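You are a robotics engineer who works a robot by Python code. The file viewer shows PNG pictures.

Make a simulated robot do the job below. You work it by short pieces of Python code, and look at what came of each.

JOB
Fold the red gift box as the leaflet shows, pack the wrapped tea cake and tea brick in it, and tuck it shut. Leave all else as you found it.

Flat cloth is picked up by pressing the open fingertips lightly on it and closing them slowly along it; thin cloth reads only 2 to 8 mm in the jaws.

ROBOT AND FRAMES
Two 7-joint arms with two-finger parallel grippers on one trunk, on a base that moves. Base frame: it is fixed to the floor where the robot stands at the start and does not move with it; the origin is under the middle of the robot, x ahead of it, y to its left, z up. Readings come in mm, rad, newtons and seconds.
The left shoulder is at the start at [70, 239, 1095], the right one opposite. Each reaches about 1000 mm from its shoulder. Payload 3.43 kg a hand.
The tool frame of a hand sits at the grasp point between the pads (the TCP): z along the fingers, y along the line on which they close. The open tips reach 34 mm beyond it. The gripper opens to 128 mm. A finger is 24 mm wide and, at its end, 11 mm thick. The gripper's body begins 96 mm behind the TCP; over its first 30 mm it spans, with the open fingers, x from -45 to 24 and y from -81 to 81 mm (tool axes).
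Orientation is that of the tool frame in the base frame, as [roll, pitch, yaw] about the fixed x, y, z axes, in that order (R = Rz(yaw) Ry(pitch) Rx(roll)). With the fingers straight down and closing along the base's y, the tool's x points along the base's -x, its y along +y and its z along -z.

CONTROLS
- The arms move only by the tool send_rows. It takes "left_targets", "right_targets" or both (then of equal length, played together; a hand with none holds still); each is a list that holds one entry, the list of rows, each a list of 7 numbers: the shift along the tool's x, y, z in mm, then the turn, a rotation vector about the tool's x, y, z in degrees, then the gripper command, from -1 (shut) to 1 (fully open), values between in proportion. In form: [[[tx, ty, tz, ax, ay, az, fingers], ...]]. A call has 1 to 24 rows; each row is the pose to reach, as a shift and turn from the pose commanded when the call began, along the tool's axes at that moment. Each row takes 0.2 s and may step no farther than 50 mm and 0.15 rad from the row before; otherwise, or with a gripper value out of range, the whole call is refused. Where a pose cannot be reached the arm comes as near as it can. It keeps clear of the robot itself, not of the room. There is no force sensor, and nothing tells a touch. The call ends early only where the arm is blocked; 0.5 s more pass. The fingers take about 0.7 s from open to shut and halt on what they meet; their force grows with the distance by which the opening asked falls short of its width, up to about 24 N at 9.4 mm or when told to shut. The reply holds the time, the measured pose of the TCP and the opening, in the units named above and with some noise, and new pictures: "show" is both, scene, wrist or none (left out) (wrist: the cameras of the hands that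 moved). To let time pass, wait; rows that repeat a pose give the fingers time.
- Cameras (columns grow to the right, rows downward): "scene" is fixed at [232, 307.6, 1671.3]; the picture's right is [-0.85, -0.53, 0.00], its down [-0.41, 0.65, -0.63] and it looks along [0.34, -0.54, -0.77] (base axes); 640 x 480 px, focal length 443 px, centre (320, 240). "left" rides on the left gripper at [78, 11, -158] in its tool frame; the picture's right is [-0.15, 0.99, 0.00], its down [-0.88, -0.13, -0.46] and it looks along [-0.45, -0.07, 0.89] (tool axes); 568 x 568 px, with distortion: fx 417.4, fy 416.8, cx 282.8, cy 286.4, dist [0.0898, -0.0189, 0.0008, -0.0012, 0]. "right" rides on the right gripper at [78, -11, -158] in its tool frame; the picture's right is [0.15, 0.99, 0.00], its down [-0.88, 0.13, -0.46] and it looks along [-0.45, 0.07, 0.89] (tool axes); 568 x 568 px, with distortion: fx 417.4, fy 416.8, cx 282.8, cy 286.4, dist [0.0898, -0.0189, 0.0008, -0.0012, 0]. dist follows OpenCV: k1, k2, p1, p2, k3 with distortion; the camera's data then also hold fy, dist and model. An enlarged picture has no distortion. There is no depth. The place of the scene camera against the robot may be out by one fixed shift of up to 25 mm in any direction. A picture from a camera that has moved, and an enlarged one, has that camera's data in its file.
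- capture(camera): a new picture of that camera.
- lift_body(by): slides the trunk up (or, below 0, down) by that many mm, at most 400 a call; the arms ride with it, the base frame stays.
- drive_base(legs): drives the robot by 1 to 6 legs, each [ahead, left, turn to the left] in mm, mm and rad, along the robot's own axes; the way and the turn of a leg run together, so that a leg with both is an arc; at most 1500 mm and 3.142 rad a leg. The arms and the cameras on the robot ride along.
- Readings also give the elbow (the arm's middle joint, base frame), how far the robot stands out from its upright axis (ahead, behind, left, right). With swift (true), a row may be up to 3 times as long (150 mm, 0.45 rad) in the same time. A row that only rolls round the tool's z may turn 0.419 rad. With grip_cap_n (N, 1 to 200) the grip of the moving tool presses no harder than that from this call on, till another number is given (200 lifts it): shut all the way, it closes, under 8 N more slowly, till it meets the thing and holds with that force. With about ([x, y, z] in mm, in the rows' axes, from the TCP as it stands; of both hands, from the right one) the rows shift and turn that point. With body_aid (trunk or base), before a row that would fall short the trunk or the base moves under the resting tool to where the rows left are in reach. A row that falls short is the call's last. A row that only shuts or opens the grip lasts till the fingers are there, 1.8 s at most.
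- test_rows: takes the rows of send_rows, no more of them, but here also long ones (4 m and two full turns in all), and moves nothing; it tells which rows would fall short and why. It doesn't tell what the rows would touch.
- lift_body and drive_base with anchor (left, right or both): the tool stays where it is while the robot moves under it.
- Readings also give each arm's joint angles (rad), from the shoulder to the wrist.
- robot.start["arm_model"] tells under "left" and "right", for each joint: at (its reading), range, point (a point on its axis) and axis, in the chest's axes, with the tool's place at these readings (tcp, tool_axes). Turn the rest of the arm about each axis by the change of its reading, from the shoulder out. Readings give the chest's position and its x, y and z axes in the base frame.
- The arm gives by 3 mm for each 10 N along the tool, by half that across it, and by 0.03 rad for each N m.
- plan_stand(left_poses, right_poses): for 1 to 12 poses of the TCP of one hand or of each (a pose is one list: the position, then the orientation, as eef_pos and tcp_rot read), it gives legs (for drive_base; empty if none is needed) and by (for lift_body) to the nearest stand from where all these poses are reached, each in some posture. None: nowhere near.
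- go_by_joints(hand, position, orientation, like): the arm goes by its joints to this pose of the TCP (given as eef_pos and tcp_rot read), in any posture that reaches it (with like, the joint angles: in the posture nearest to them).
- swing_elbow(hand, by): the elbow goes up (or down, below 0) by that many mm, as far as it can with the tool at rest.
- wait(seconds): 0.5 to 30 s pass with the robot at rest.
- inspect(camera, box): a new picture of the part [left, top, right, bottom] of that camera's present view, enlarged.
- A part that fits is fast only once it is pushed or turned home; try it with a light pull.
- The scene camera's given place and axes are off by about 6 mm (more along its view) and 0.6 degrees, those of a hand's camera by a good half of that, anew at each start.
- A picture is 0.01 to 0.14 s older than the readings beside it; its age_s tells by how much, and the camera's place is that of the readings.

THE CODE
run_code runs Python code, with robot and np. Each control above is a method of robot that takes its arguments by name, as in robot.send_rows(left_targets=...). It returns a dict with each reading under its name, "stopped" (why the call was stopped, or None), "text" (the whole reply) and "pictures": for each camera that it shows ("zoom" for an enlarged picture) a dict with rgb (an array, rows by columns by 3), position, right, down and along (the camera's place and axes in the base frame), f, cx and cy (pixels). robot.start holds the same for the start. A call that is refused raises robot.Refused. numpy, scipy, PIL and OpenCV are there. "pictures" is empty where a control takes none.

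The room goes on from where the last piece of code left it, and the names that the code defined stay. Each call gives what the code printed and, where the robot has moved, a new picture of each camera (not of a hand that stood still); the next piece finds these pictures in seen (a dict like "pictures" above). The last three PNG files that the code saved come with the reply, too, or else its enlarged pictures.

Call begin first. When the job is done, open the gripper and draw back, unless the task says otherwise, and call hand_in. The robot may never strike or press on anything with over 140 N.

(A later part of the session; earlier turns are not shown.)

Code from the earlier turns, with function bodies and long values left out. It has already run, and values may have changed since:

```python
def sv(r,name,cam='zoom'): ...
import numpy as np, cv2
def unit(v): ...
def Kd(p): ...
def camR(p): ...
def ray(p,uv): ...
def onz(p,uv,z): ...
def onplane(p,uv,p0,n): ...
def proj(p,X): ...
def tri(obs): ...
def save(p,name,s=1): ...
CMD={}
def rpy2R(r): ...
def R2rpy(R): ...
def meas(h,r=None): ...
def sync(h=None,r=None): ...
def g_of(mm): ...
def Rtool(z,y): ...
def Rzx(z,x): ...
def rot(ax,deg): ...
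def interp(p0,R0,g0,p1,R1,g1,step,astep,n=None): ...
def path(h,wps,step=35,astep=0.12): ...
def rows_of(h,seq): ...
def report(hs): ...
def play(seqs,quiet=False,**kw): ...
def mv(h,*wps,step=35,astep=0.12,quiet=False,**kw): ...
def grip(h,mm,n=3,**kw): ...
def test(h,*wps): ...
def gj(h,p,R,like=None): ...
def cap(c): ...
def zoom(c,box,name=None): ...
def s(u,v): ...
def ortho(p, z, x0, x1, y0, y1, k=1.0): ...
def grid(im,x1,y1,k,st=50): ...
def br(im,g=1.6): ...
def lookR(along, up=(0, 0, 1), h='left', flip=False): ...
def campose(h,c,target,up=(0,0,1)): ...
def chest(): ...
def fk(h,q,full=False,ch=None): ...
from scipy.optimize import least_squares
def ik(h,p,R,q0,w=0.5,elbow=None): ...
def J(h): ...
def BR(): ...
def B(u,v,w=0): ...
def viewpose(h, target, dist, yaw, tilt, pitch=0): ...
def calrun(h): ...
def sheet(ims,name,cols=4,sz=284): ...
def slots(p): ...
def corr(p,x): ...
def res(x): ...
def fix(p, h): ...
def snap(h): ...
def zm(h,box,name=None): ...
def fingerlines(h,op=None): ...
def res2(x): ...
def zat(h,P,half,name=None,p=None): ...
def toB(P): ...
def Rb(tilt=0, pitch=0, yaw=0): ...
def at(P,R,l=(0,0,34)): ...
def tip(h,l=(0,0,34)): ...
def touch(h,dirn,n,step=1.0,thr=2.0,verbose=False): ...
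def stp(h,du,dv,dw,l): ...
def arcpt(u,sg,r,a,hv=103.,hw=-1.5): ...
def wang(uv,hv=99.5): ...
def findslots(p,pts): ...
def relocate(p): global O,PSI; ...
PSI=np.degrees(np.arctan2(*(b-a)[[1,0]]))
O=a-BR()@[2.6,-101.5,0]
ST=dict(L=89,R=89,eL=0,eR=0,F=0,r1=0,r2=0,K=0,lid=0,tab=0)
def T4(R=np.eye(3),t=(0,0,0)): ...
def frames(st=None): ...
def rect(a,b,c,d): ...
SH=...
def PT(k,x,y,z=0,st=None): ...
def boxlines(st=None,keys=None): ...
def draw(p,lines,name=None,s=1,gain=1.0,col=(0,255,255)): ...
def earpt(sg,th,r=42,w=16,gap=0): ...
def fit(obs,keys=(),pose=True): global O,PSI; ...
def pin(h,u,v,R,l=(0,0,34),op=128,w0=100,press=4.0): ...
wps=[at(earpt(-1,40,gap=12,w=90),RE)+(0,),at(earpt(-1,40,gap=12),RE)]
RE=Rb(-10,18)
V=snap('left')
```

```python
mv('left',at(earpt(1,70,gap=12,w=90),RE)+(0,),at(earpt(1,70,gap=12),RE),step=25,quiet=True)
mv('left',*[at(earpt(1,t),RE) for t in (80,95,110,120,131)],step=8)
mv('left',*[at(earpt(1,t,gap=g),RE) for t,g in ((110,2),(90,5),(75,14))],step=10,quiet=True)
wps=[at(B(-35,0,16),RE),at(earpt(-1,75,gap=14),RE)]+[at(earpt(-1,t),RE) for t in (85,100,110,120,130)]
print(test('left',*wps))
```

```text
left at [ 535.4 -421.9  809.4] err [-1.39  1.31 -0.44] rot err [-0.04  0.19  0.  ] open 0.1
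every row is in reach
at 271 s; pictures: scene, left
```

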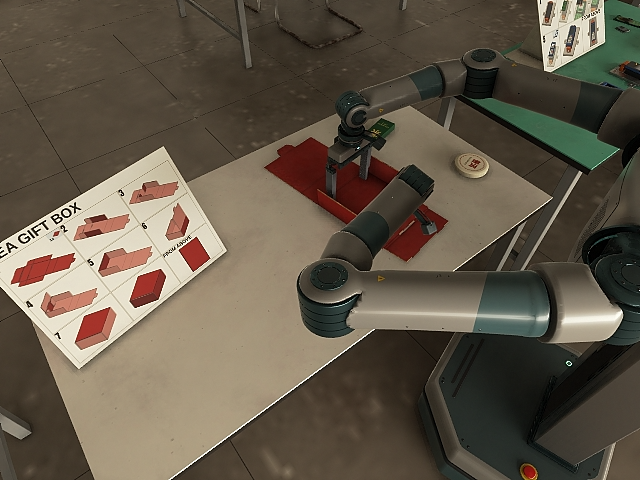

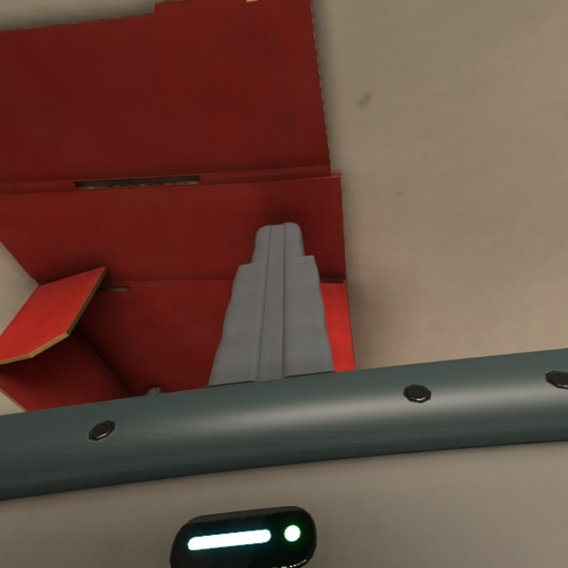

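```python
mv('left',*wps[:2],step=20,quiet=True)
mv('left',*wps[2:],step=8)
mv('left',*[at(earpt(-1,t,gap=g),RE) for t,g in ((110,2),(90,5),(75,14))],step=10,quiet=True)
mv('left',(CMD['left'][0]+[0,0,70],),(B(-10,10,150),Rb(0,0),128),quiet=True)
V=snap('left'); ST.update(eL=85,eR=85,L=89,R=91); draw(V,boxlines(),'b.png',1.5,1.3); save(br(V['rgb'],1.3),'a.png',1.5)
```

```text
left at [ 512.  -535.1  810.5] err [-0.74  0.32  0.66] rot err [-0.03  0.25 -0.05] open 0.1
at 279 s; pictures: scene, left, b.png, a.png
```

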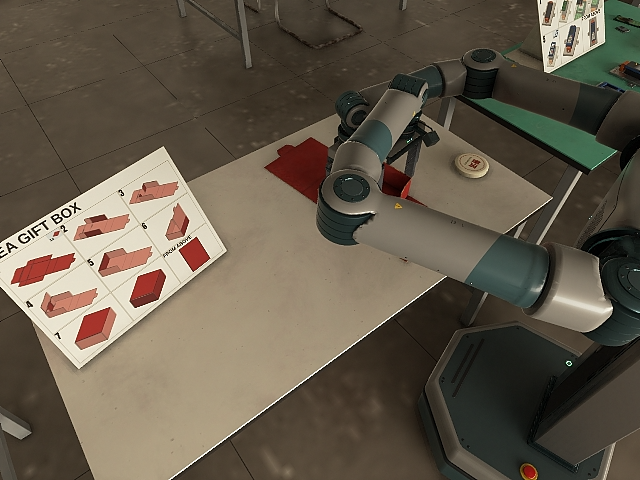

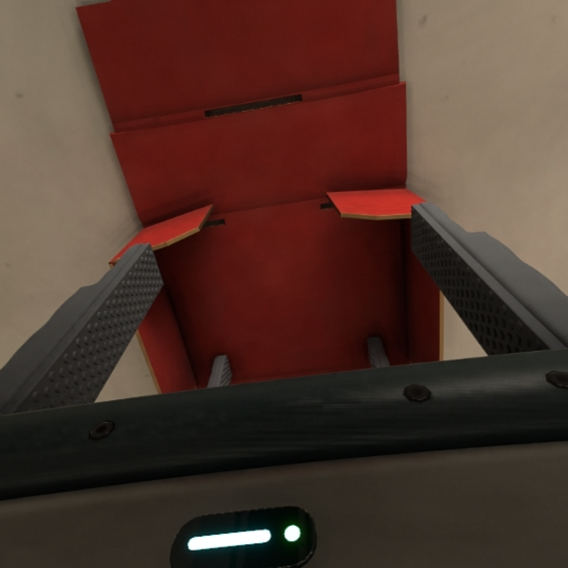

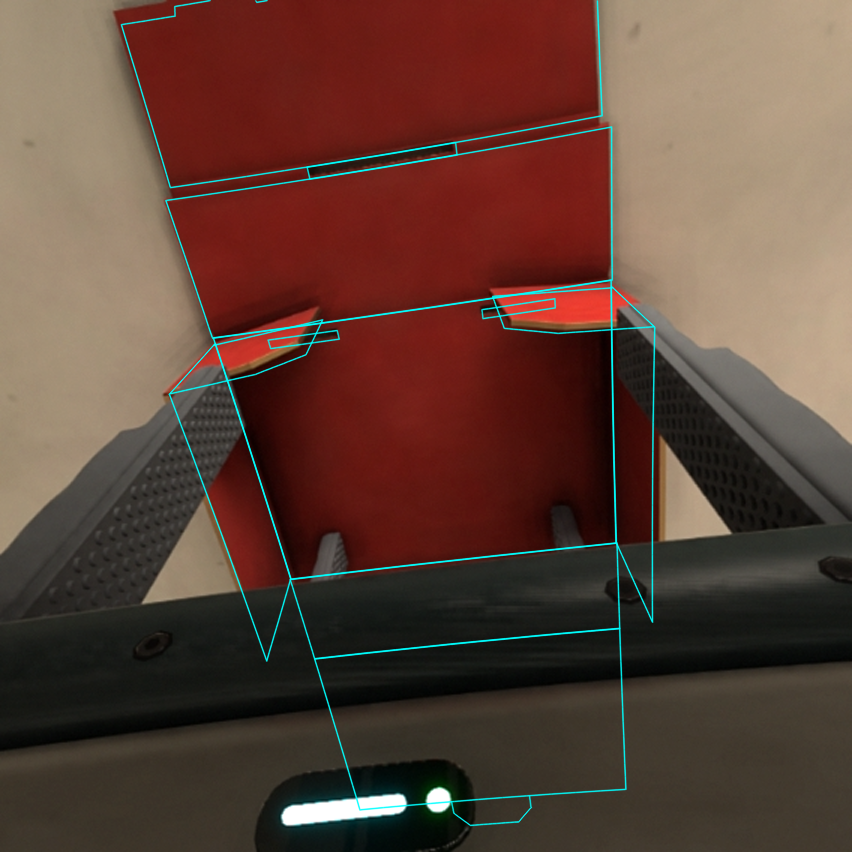

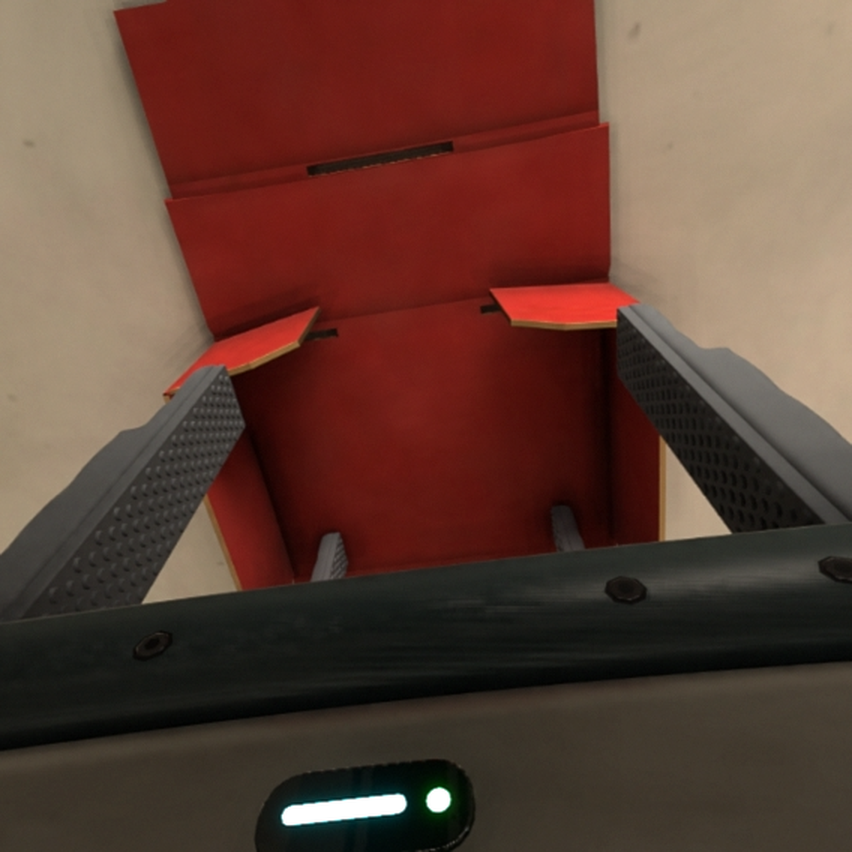

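```python
RH=Rb(30,0,-90); HP=(-12,0,34); print(BR().T@RH)
p,R=at(B(150,-35,0),RH,HP); q,e=ik('right',p,R,J('right')); print(q,e,[toB(x).round() for x in fk('right',q,True)[2][3:6]])
def RW(g): return Rb(0,g,90)
print(BR().T@RW(10))
q=J('left')
for P,g,op in ((B(-140,0,0),1.5,120),(B(-100,0,50),3,70),(B(-3,0,50),3,70),(B(-70,0,55),55,45),(B(-3,0,55),55,45),(B(-3,0,20),0,30)):
    p,R=at(P,RW(g),(0,op/2,34)); q,e=ik('left',p,R,q); print(q,round(e,1),[toB(x).round() for x in fk('left',q,True)[2][3:6]],fk('left',q,True)[2][5].round())
```

```text
[[-0.    1.    0.  ]
 [ 0.87  0.    0.5 ]
 [ 0.5   0.   -0.87]]
[ 1.41  0.52 -1.54  1.41 -1.41  1.06 -0.62] 0.0035043625196267835 [array([ -48., -432.,  268.]), array([  34., -356.,  256.]), array([ 150., -160.,  240.])]
[[-0.   -0.98  0.17]
 [-1.    0.   -0.  ]
 [-0.   -0.17 -0.98]]
[ 1.43  0.33 -1.57  2.   -1.74  1.59 -0.05] 0.0 [array([-135.,  335.,  269.]), array([-98., 229., 267.]), array([-87.,  -0., 271.])] [ 433. -466. 1033.]
[ 1.5   0.32 -1.51  1.99 -1.67  1.63 -0.06] 0.0 [array([-131.,  334.,  302.]), array([-93., 228., 307.]), array([-79.,  -0., 321.])] [ 441. -468. 1083.]
[ 1.51  0.26 -1.51  1.66 -1.67  1.6  -0.33] 0.0 [array([-121.,  308.,  306.]), array([-56., 216., 310.]), array([ 18.,  -0., 321.])] [ 536. -487. 1083.]
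[ 1.39  0.25 -1.8   2.5  -2.77  2.01  0.35] 0.0 [array([-128.,  302.,  243.]), array([-158.,  195.,  231.]), array([-278.,   -0.,  228.])] [ 246. -427.  990.]
[ 1.43  0.31 -1.77  2.33 -2.75  1.79  0.26] 0.0 [array([-133.,  327.,  263.]), array([-138.,  216.,  246.]), array([-211.,   -0.,  228.])] [ 311. -441.  990.]
[ 1.32  0.25 -1.33  1.67 -1.8   1.77 -0.35] 0.0 [array([-130.,  301.,  230.]), array([-64., 211., 244.]), array([ 12.,  -0., 290.])] [ 530. -486. 1052.]
at 279 s; pictures: none, as the robot has not moved
```

```python
mv('left',(B(-100,120,170),RW(1.5),120),astep=0.14,quiet=True)
mv('right',(CMD['right'][0]+[0,0,105],),at(B(150,-35,105),RH,HP)+(80,),astep=0.14,quiet=True)
pin('right',150,-35,RH,HP,op=80,w0=100,press=5)
LPw=(0,60,34)
mv('left',at(B(-145,0,90),RW(1.5),LPw),at(B(-145,0,8),RW(1.5),LPw))
V=snap('left'); draw(V,boxlines(),'a.png',1.5,1.3)
```

```text
right pinned: tip [152.85 -34.43   0.19] lag [ 2.85 -0.2   5.  ]
left at [ 431.2 -465.5  804.3] err [-2.9   0.87 -1.26] rot err [ 0.15 -0.11  0.01] open 119.9
at 291 s; pictures: scene, right, left, a.png
```

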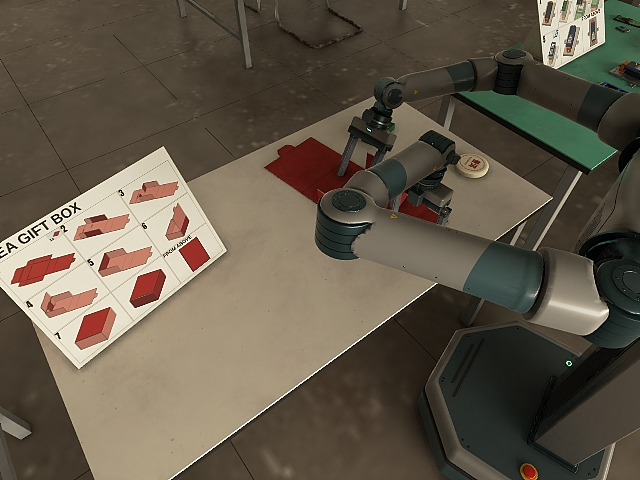

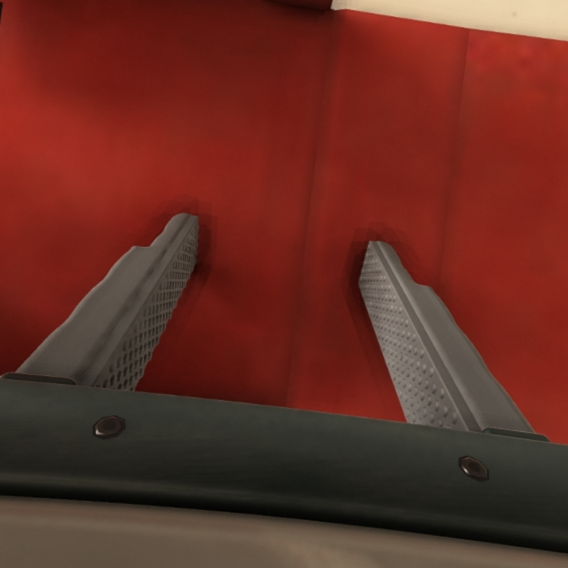

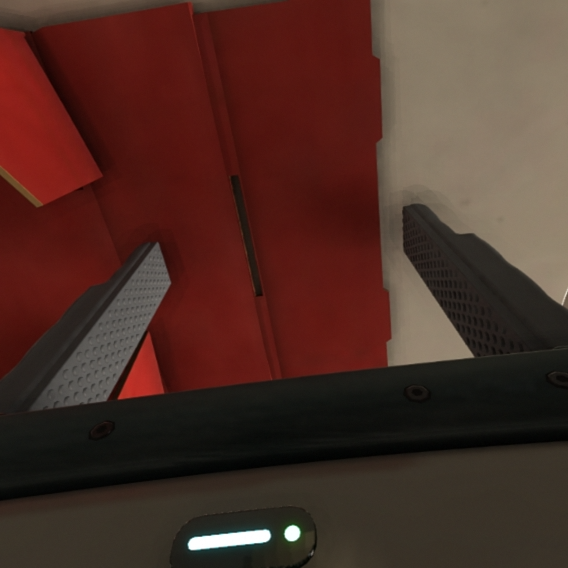

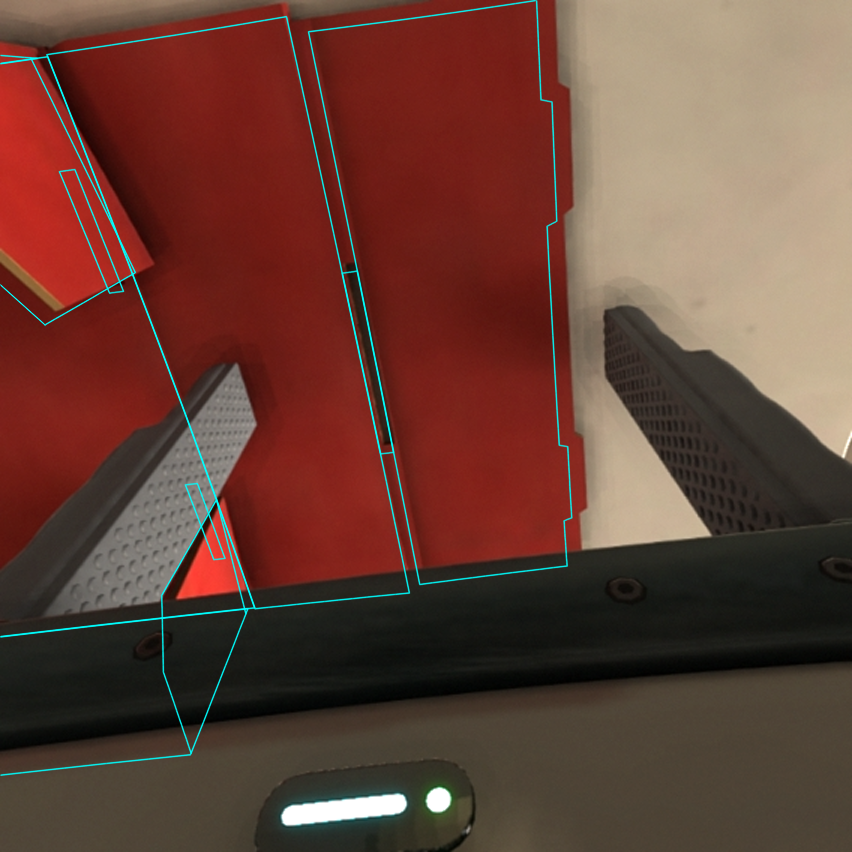

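```python
for n,uv in dict(edgeR=(565,218),edgeL=(574,428),tabR=(572,150),slot1=(346,264),slot2=(358,264),slot3=(384,444),slot4=(395,444),Fcorner=(288,4)).items(): print(n,toB(onz(V,s(*uv),762)).round(1))
stp('left',2,0,-7,LPw); stp('left',0,0,-2,LPw); stp('left',0,0,-1.5,LPw)
print(tip('left',(0,71,34)),tip('left',(0,-60,34)))
```

```text
edgeR [-138.6  -40.4    0. ]
edgeL [-138.7   32.8    0. ]
tabR [-141.3  -58.8    0. ]
slot1 [-69.  -36.5   0. ]
slot2 [-72.8 -36.    0. ]
slot3 [-69.2  30.2   0. ]
slot4 [-73.3  30.8   0. ]
Fcorner [ -68.2 -104.4    0. ]
cmd [-143.    0.    1.] meas [-144.74    1.58   -0.25] 119.9
cmd [-143.    0.   -1.] meas [-144.14    1.4    -1.28] 119.9
cmd [-143.     0.    -2.5] meas [-144.11    1.54   -1.26] 120.0
[-155.11    1.55   -1.54] [-24.15   1.43   1.69]
at 292 s; pictures: scene, left
```

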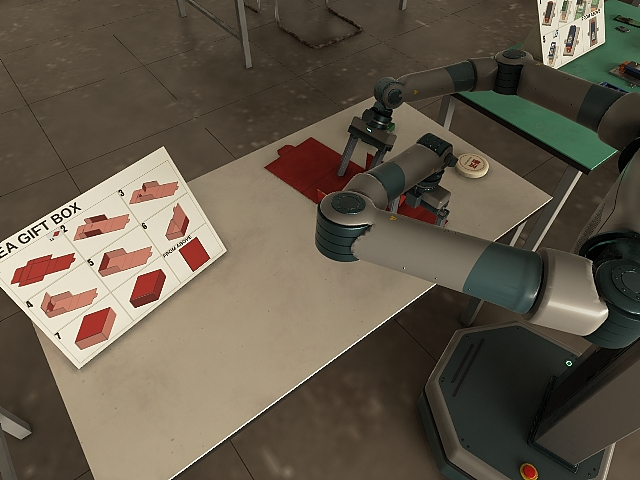

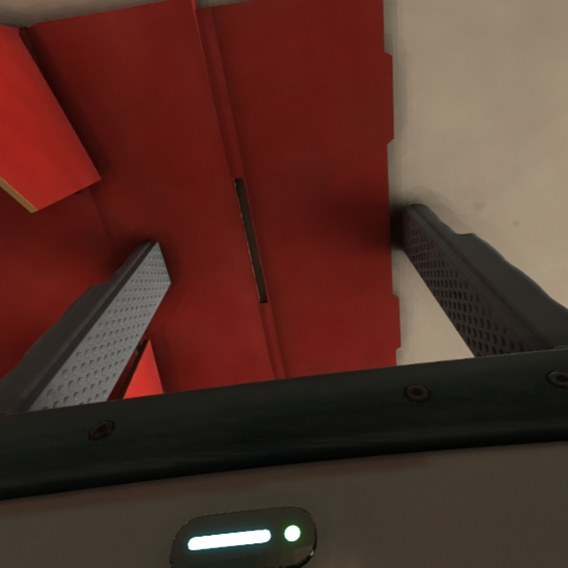

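```python
SH['r2']=[[(0,98),(-65.5,96),(-65.5,73),(-68.5,72),(-68.5,39),(-65.5,38),(-65.5,-38),(-68.5,-39),(-68.5,-72),(-65.5,-73),(-65.5,-96),(0,-98),(0,98)]]
stp('left',2,0,0.5,LPw)
for i in range(5): stp('left',2,0,0,LPw)
print(tip('right',HP))
```

```text
cmd [-141.    0.   -2.] meas [-142.38    1.2    -2.71] 119.9
cmd [-139.    0.   -2.] meas [-140.12    0.84   -1.41] 120.3
cmd [-137.    0.   -2.] meas [-138.42    0.29   -1.61] 120.2
cmd [-135.    0.   -2.] meas [-137.93    0.39   -1.61] 120.6
cmd [-133.    0.   -2.] meas [-136.64    1.7    -0.91] 120.6
cmd [-131.    0.   -2.] meas [-135.89    1.01   -0.97] 121.9
[152.84 -35.97   1.11]
at 295 s; pictures: scene, left
```

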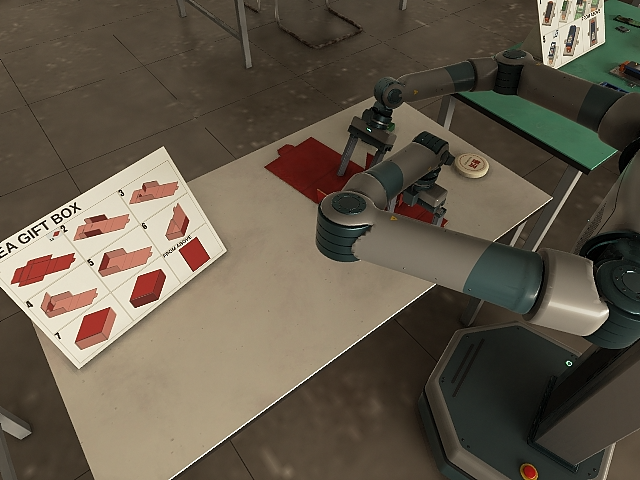

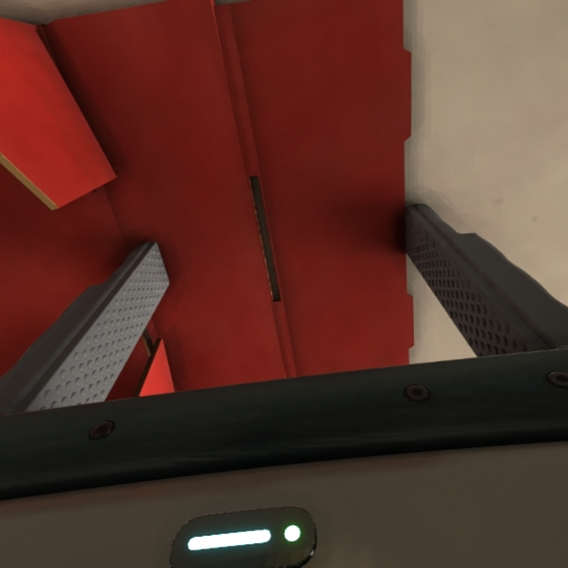

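```python
def fpt(r,a,hu=-71,hw=-2): return B(hu-r*np.cos(np.radians(a)),0,hw+r*np.sin(np.radians(a)))
mv('left',*[at(fpt(60,a),RW(1.5),LPw) for a in (1,2,3,4.5,6,8,10,13,16,20,25)])
print(tip('left',LPw))
```

```text
left at [ 449.6 -466.9  820.4] err [-3.71  3.45 -0.52] rot err [ 0.41  1.12 -0.22] open 122.1
[-130.43    2.95   24.07]
at 298 s; pictures: scene, left
```

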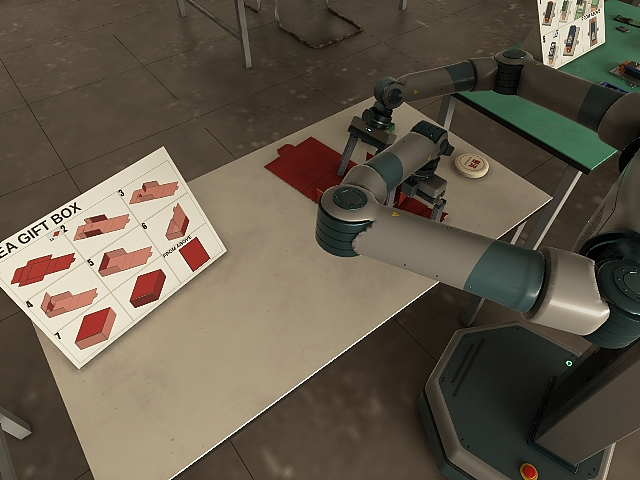

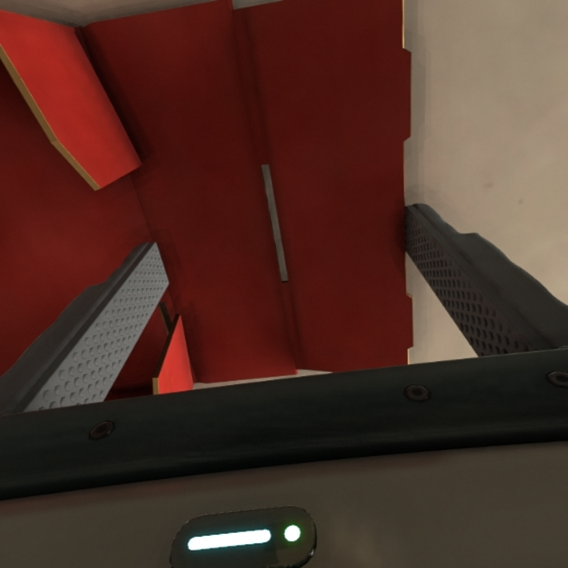

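```python
V=snap('left')
def onv(p,uv,v): return toB(onplane(p,uv,B(0,v),BR()[:,1]))
print('slot ends',onv(V,(265,165),-37),onv(V,(284,281),31),'F corners',onv(V,(297,374),99),'tab',onv(V,(411,135),-42),onv(V,(413,298),36), 'hingeR',onv(V,(80,28),-104))
```

```text
slot ends [-68.68 -37.    16.04] [-67.1   31.     2.91] F corners [-65.19  99.     2.61] tab [-132.25  -42.     29.33] [-132.24   36.     30.97] hingeR [  11.81 -104.    -26.15]
at 298 s; pictures: none, as the robot has not moved
```

```python
O0,PSI0=O.copy(),PSI
fit([(V,(80,28),('base',0,-102)),(V,(194,382),('base',0,102)),(V,(261,165),('F',-67,-34)),(V,(281,282),('F',-67,34)),(V,(269,165),('r2',0,-34)),(V,(288,281),('r2',0,34)),(V,(297,374),('F',-67,102)),(V,(411,135),('r2',-68.5,-39)),(V,(413,298),('r2',-68.5,39)),(V,(411,53),('r2',-68.5,-72)),(V,(413,346),('r2',-68.5,72))],keys=('F','r1','r2'))
draw(V,boxlines(),'a.png',1.5,1.3); O,PSI=O0,PSI0
```

```text
O [ 520.3  -484.25  762.  ] psi -11.84 {'L': 89, 'R': 91, 'eL': 85, 'eR': 85, 'F': -2.0, 'r1': 22.8, 'r2': -1.0, 'K': 0, 'lid': 0, 'tab': 0} res [3.8 5.6 0.4 0.2 0.9 1.7 1.1 5.  2.9 1.6 0.5]
at 298 s; pictures: a.png
```

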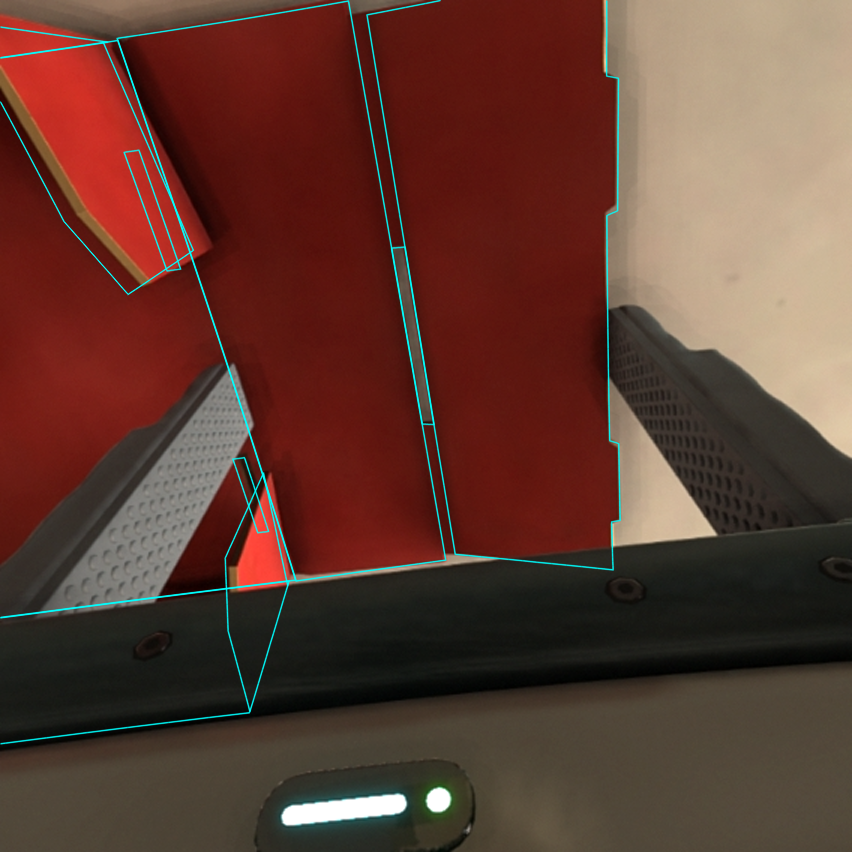

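```python
mv('left',*[at(fpt(60,a),RW(1.5),LPw) for a in (30,35,40,45,50,55)])
print(tip('left',LPw)); V=snap('left'); zat('left',meas('left')[0]+meas('left')[1]@np.array(LPw),60,'a.png',V)
for i in range(3): stp('left',3,0,0.7,LPw)
```

```text
left at [ 470.5 -472.5  844.1] err [-2.36  1.9  -0.61] rot err [ 0.36  0.9  -0.16] open 121.3
[-108.69    1.65   47.53]
cmd [-102.4    0.    47.8] meas [-106.39    0.47   49.23] 121.2
cmd [-99.4   0.   48.5] meas [-102.92    2.25   48.11] 121.1
cmd [-96.4   0.   49.2] meas [-98.66   1.46  48.91] 120.7
at 302 s; pictures: scene, left, a.png
```

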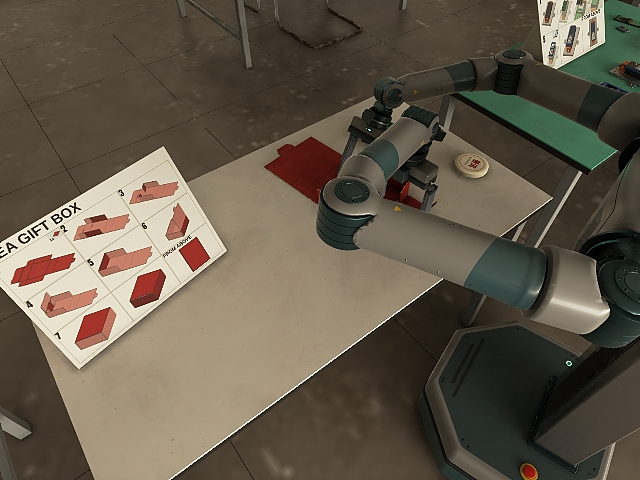

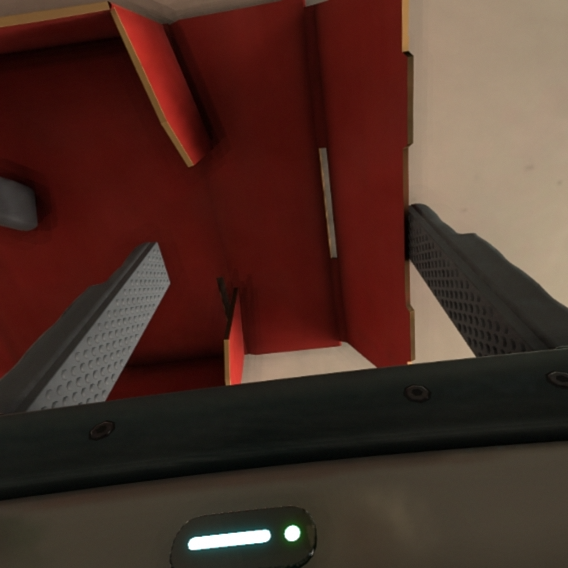

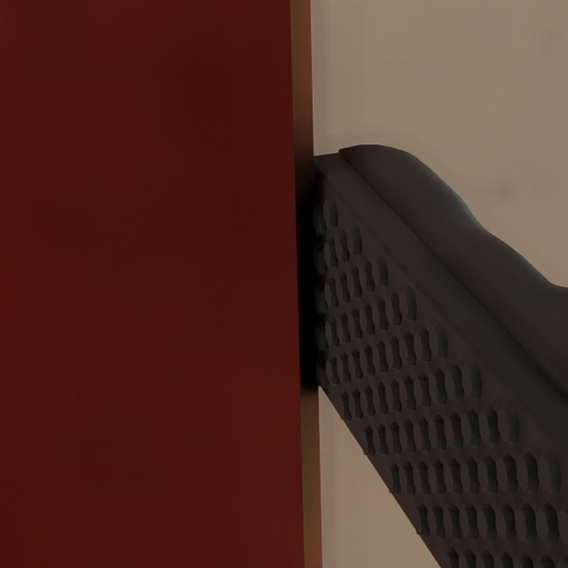

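```python
p,R=CMD['left']
play({'left':[(p,R,g_of(o)) for o in (110,100,90,80,70,70)]})
LPw=(0,35,34); print(tip('left',LPw))
V=snap('left'); save(br(V['rgb'],1.5),'a.png',1.5)
```

```text
left at [ 479.8 -475.3  845. ] err [-1.87  0.93 -1.81] rot err [0.08 0.37 0.07] open 70.6
[-73.67   0.49  48.32]
at 304 s; pictures: scene, left, a.png
```

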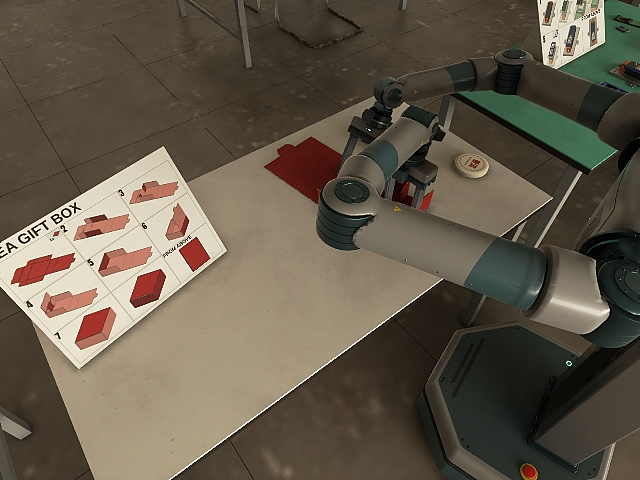

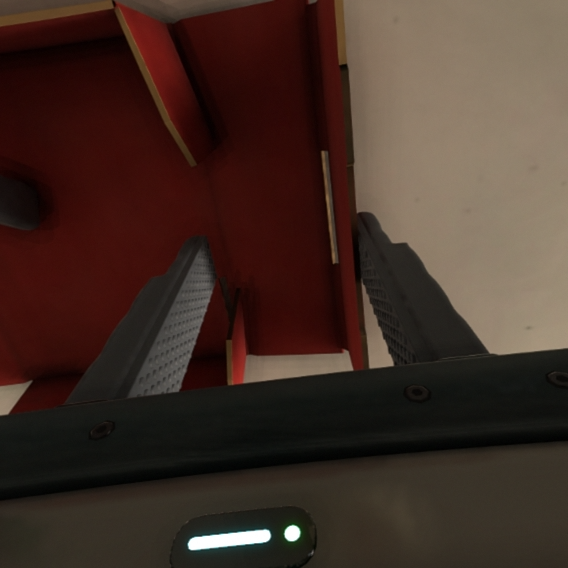

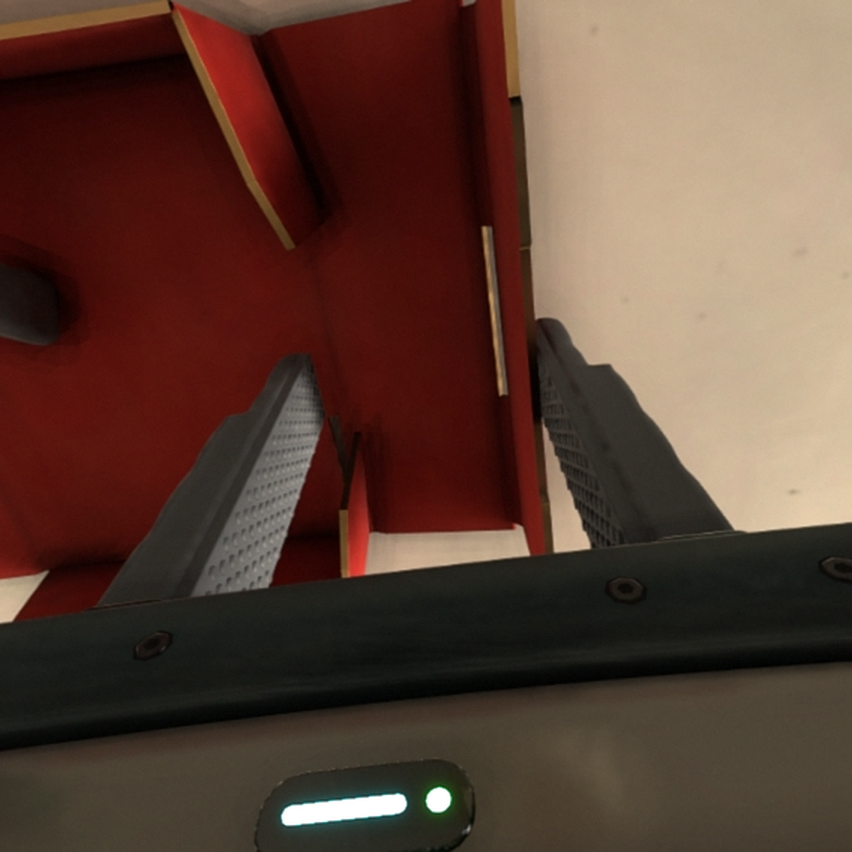

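```python
O0,PSI0=O.copy(),PSI
ST.update(F=5,r1=42,r2=42)
fit([(V,s(259,36),('base',0,-102)),(V,s(372,532),('base',0,102)),(V,s(483,226),('F',-67,-34)),(V,s(498,395),('F',-67,34)),(V,s(513,528),('F',-67,102)),(V,s(520,249),('r2',-68.5,-39)),(V,s(510,98),('r2',-68.5,-72))],keys=('F','r2'))
O,PSI=O0,PSI0
seq=[]
for o in (60,50,40,30,20,10,0,0,0):
    p,R=at(B(-72,0,48),RW(0.5),(0,max(o,2.5)/2,34)); seq.append((p,R,g_of(o)))
play({'left':seq},grip_cap_n=10)
print(tip('left'))
```

```text
O [ 520.28 -485.43  762.  ] psi -11.75 {'L': 89, 'R': 91, 'eL': 85, 'eR': 85, 'F': 6.3, 'r1': 42, 'r2': 39.3, 'K': 0, 'lid': 0, 'tab': 0} res [3.9 1.4 0.9 1.1 0.4 0.4 2.6]
left at [ 448.4 -469.1  842.7] err [-0.25  0.28 -1.31] rot err [-0.04  0.08  0.07] open 25.9
[-71.09   0.19  46.7 ]
at 307 s; pictures: scene, left
```

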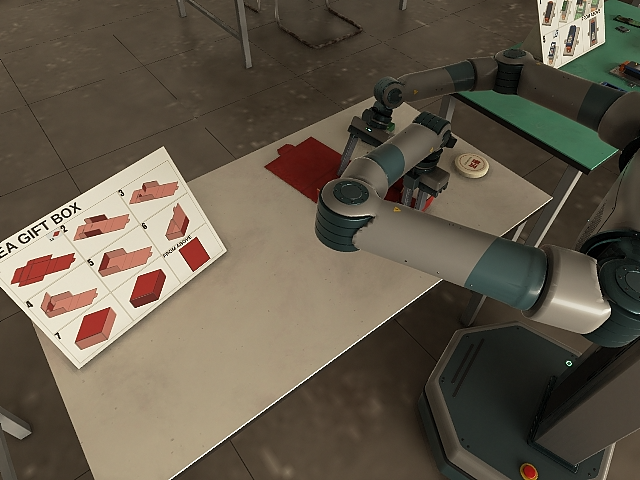

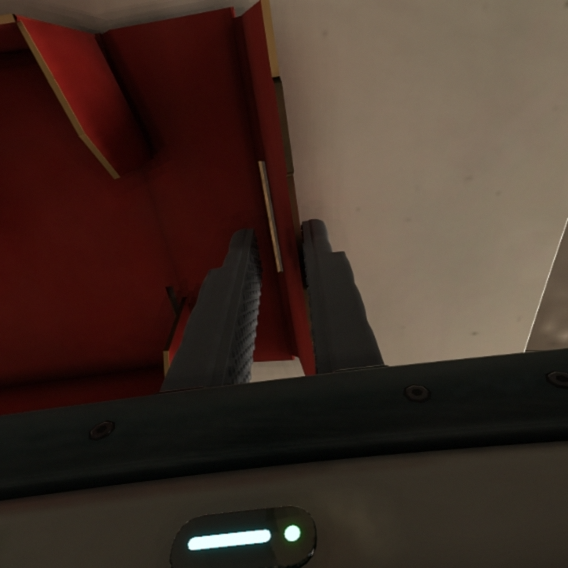

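```python
grip('left',0,n=4)
V=snap('left'); save(br(V['rgb'],1.5),'a.png',1.5)
```

```text
left at [ 448.8 -468.1  844.9] err [0.15 1.28 0.89] rot err [-0.22 -0.24 -0.04] open 2.6
at 309 s; pictures: scene, left, a.png
```

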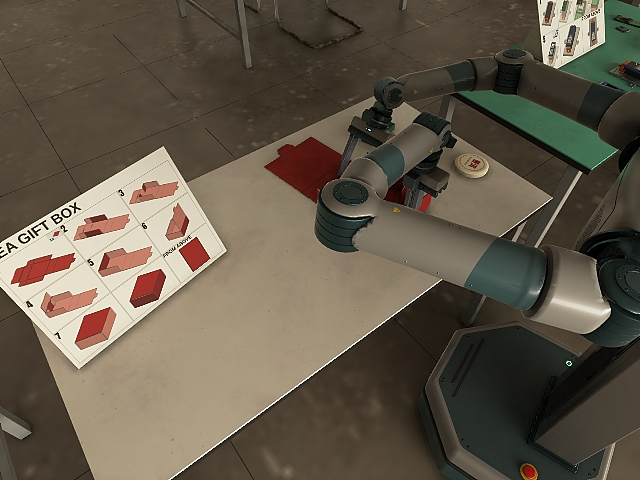

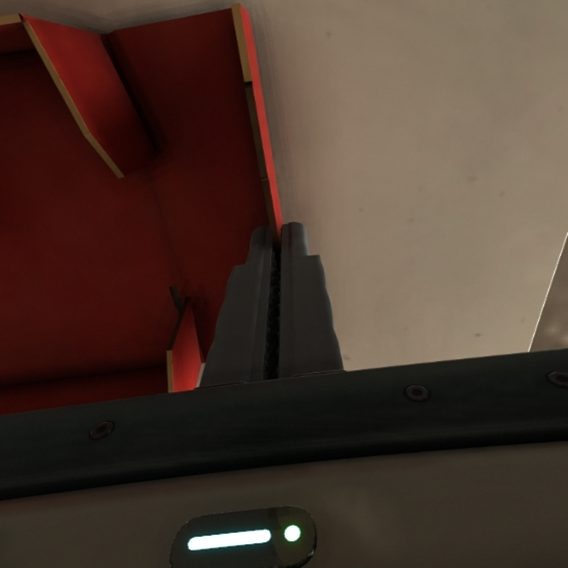

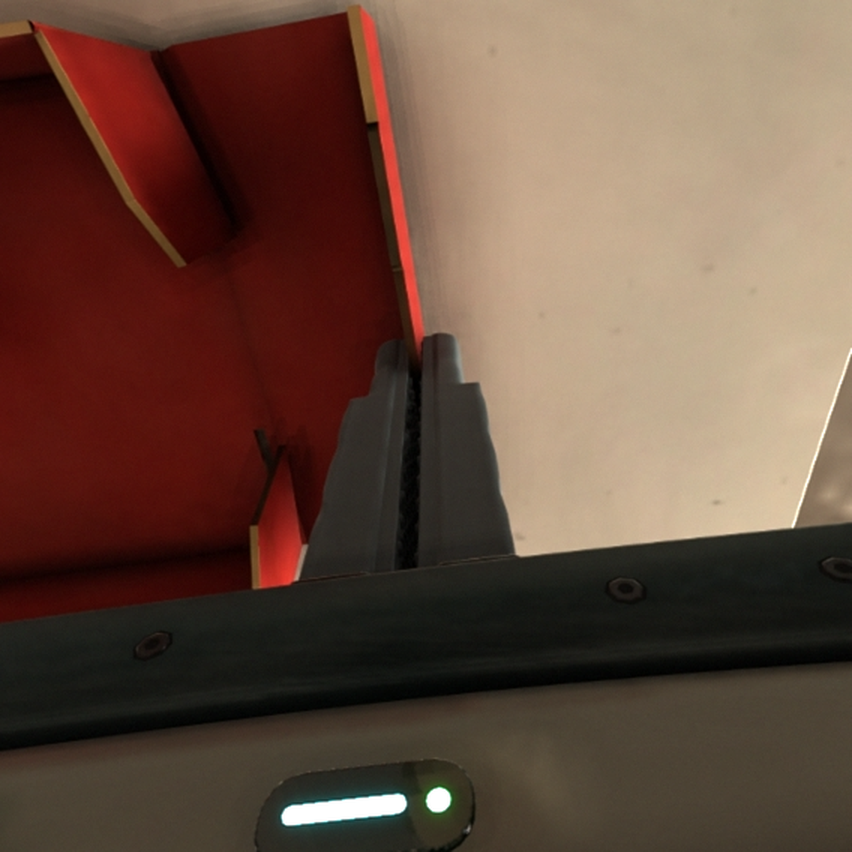

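```python
def gpt(F):
    a=np.radians(F); ps=np.radians(F+(90-F)/2)
    return B(0.3-67*np.cos(a)-5*np.cos(ps)-0.8,0,67*np.sin(a)+5*np.sin(ps)+37.3)
mv('left',*[at(gpt(F),RW(0.5)) for F in range(10,51,5)])
V=snap('left'); save(br(V['rgb'],1.5),'a.png',1.5)
```

```text
left at [ 472.1 -473.1  888.8] err [-1.49  1.45 -0.52] rot err [-0.16  0.33  0.01] open 2.4
at 311 s; pictures: scene, left, a.png
```

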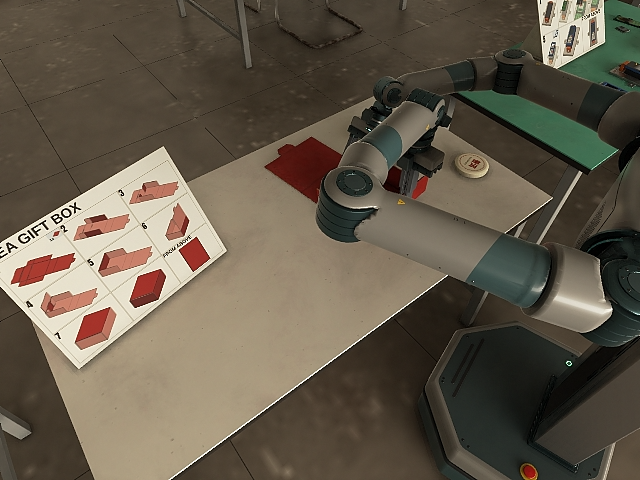

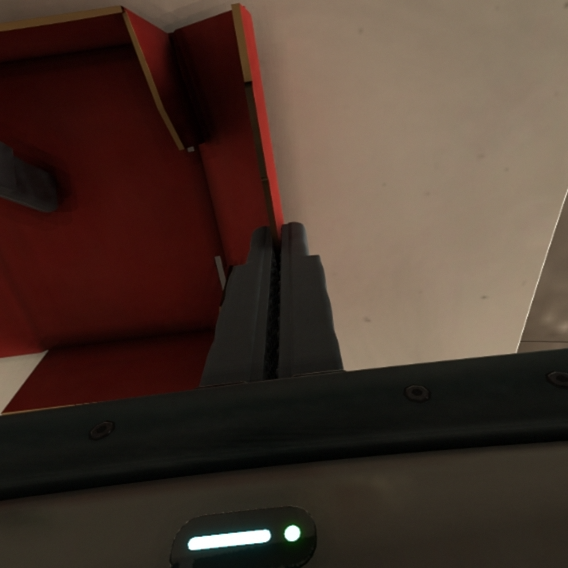

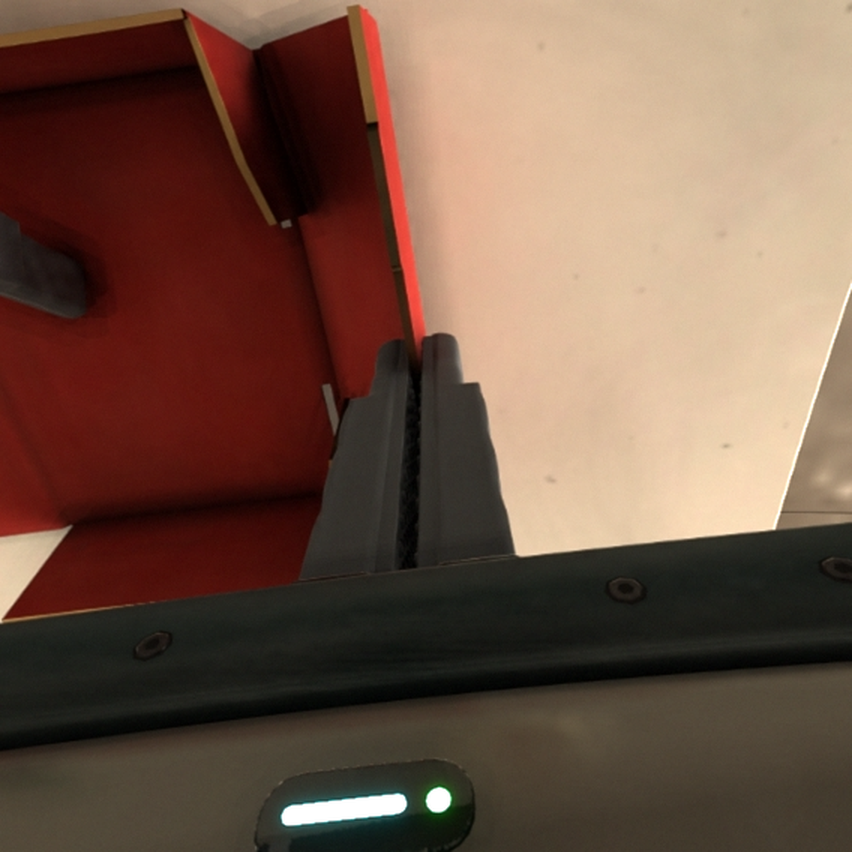

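```python
mv('left',*[at(gpt(F)-[0,0,1.5],RW(0.5)) for F in range(55,91,5)])
V=snap('left'); save(br(V['rgb'],1.5),'a.png',1.5); print(tip('left'))
```

```text
left at [ 516.2 -481.5  903.4] err [-1.24  2.14 -0.4 ] rot err [0.02 0.66 0.01] open 2.3
[ -2.53   1.78 107.4 ]
at 313 s; pictures: scene, left, a.png
```

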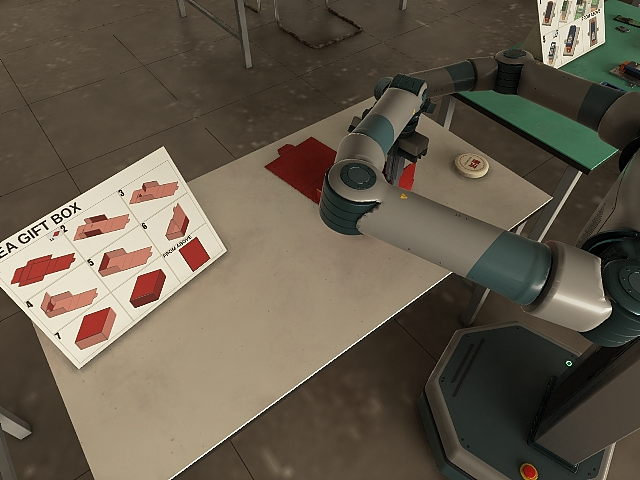

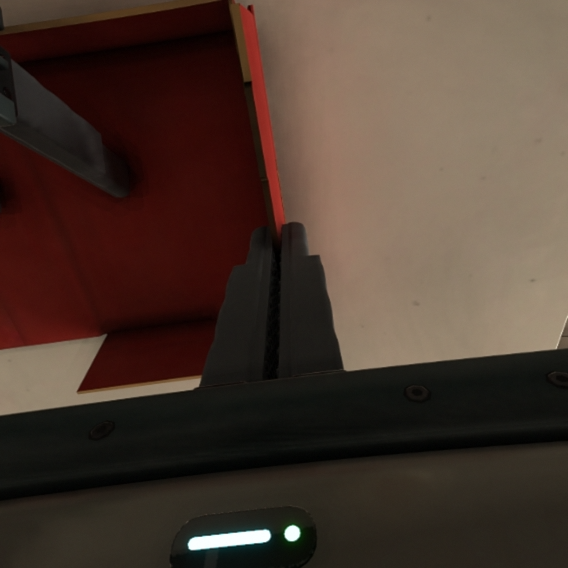

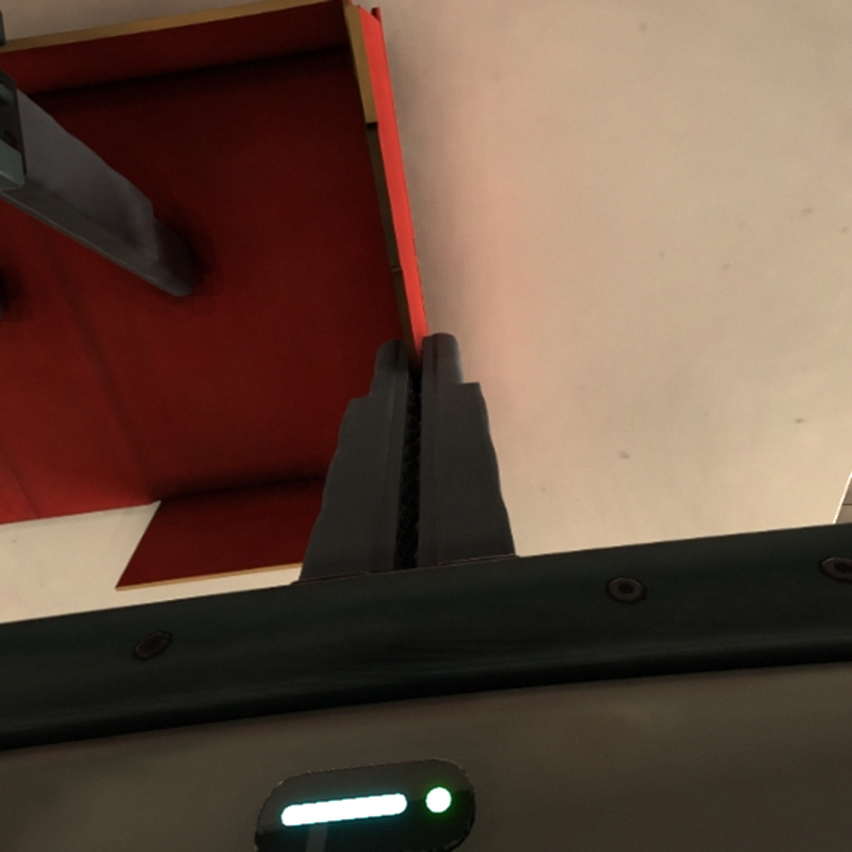

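```python
mv('left',at(gpt(93)-[0,0,2],RW(0.5)))
mv('left',*[at(gpt(F)-[0,0,1.5],RW(0.5)) for F in (85,78,72)],quiet=True)
grip('left',110,n=4,grip_cap_n=200)
mv('left',at(B(-30,0,165),RW(0.5)),at(B(-20,60,170),RW(0)),quiet=True)
V=snap('left'); save(br(V['rgb'],1.5),'a.png',1.5)
```

```text
left at [ 519.1 -483.   904.6] err [-1.9   1.38  1.39] rot err [-0.    0.55 -0.1 ] open 2.3
left at [ 494.7 -477.4  898.5] err [-1.7   1.88 -1.96] rot err [-0.14  0.15  0.07] open 109.4
at 318 s; pictures: scene, left, a.png
```

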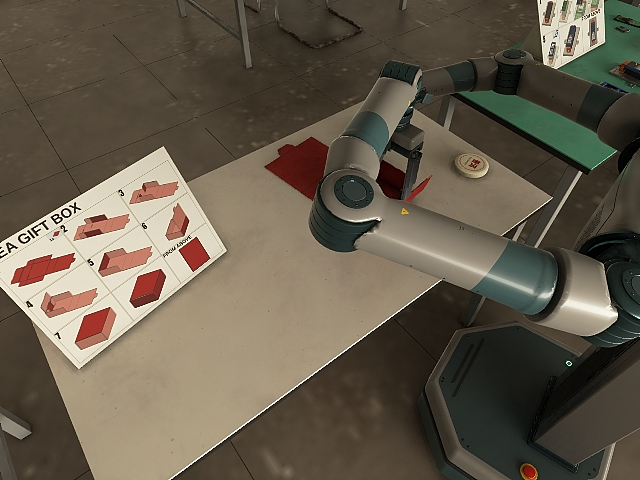

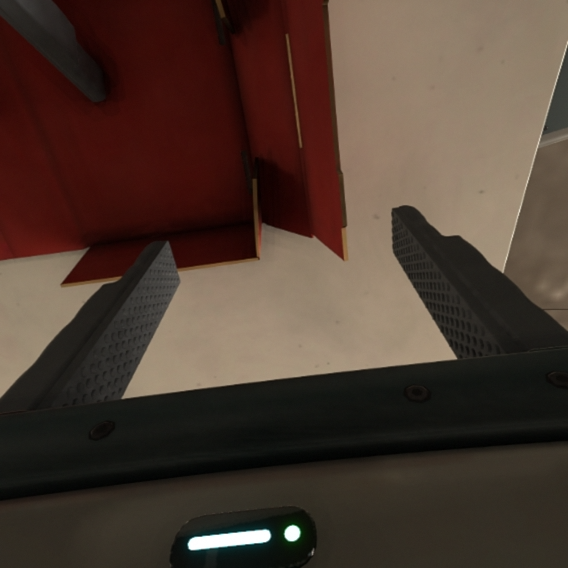

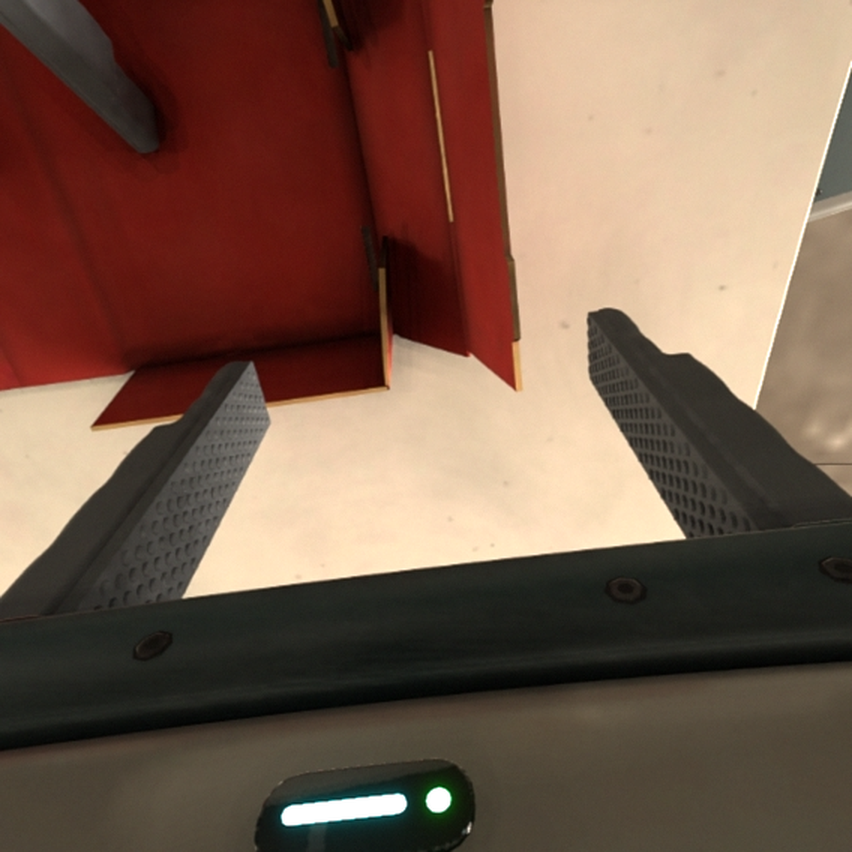

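```python
V1=V
mv('left',at(B(-20,-10,170),RW(0)),quiet=True)
V2=snap('left'); ST.update(F=52,r1=10,r2=10)
fit([(V1,s(134,371),('base',161.5,101.5)),(V1,s(93,426),('L',161,65.5)),(V1,s(384,386),('L',3,65.5)),(V1,s(466,354),('F',-67,102)),(V1,s(514,388),('r2',-65.5,96)),(V1,s(430,52),('F',-67,-34)),(V1,s(449,221),('F',-67,34)),(V1,s(365,226),('base',7.3,37.5)),(V1,s(333,67),('base',7.3,-37.5)),(V1,s(383,238),('eL',-58.5,54))],keys=('F','r2','L','eL'))
draw(V2,boxlines(),'a.png',1.5,1.5); save(br(V2['rgb'],1.5),'b.png',1.5)
```

```text
O [ 520.43 -484.72  762.  ] psi -10.86 {'L': 90.0, 'R': 91, 'eL': 81.4, 'eR': 85, 'F': 53.5, 'r1': 10, 'r2': 14.5, 'K': 0, 'lid': 0, 'tab': 0} res [ 3.5  5.5  7.5  2.5  3.3  3.8  1.2  0.8  1.5 10.1]
at 319 s; pictures: scene, left, a.png, b.png
```

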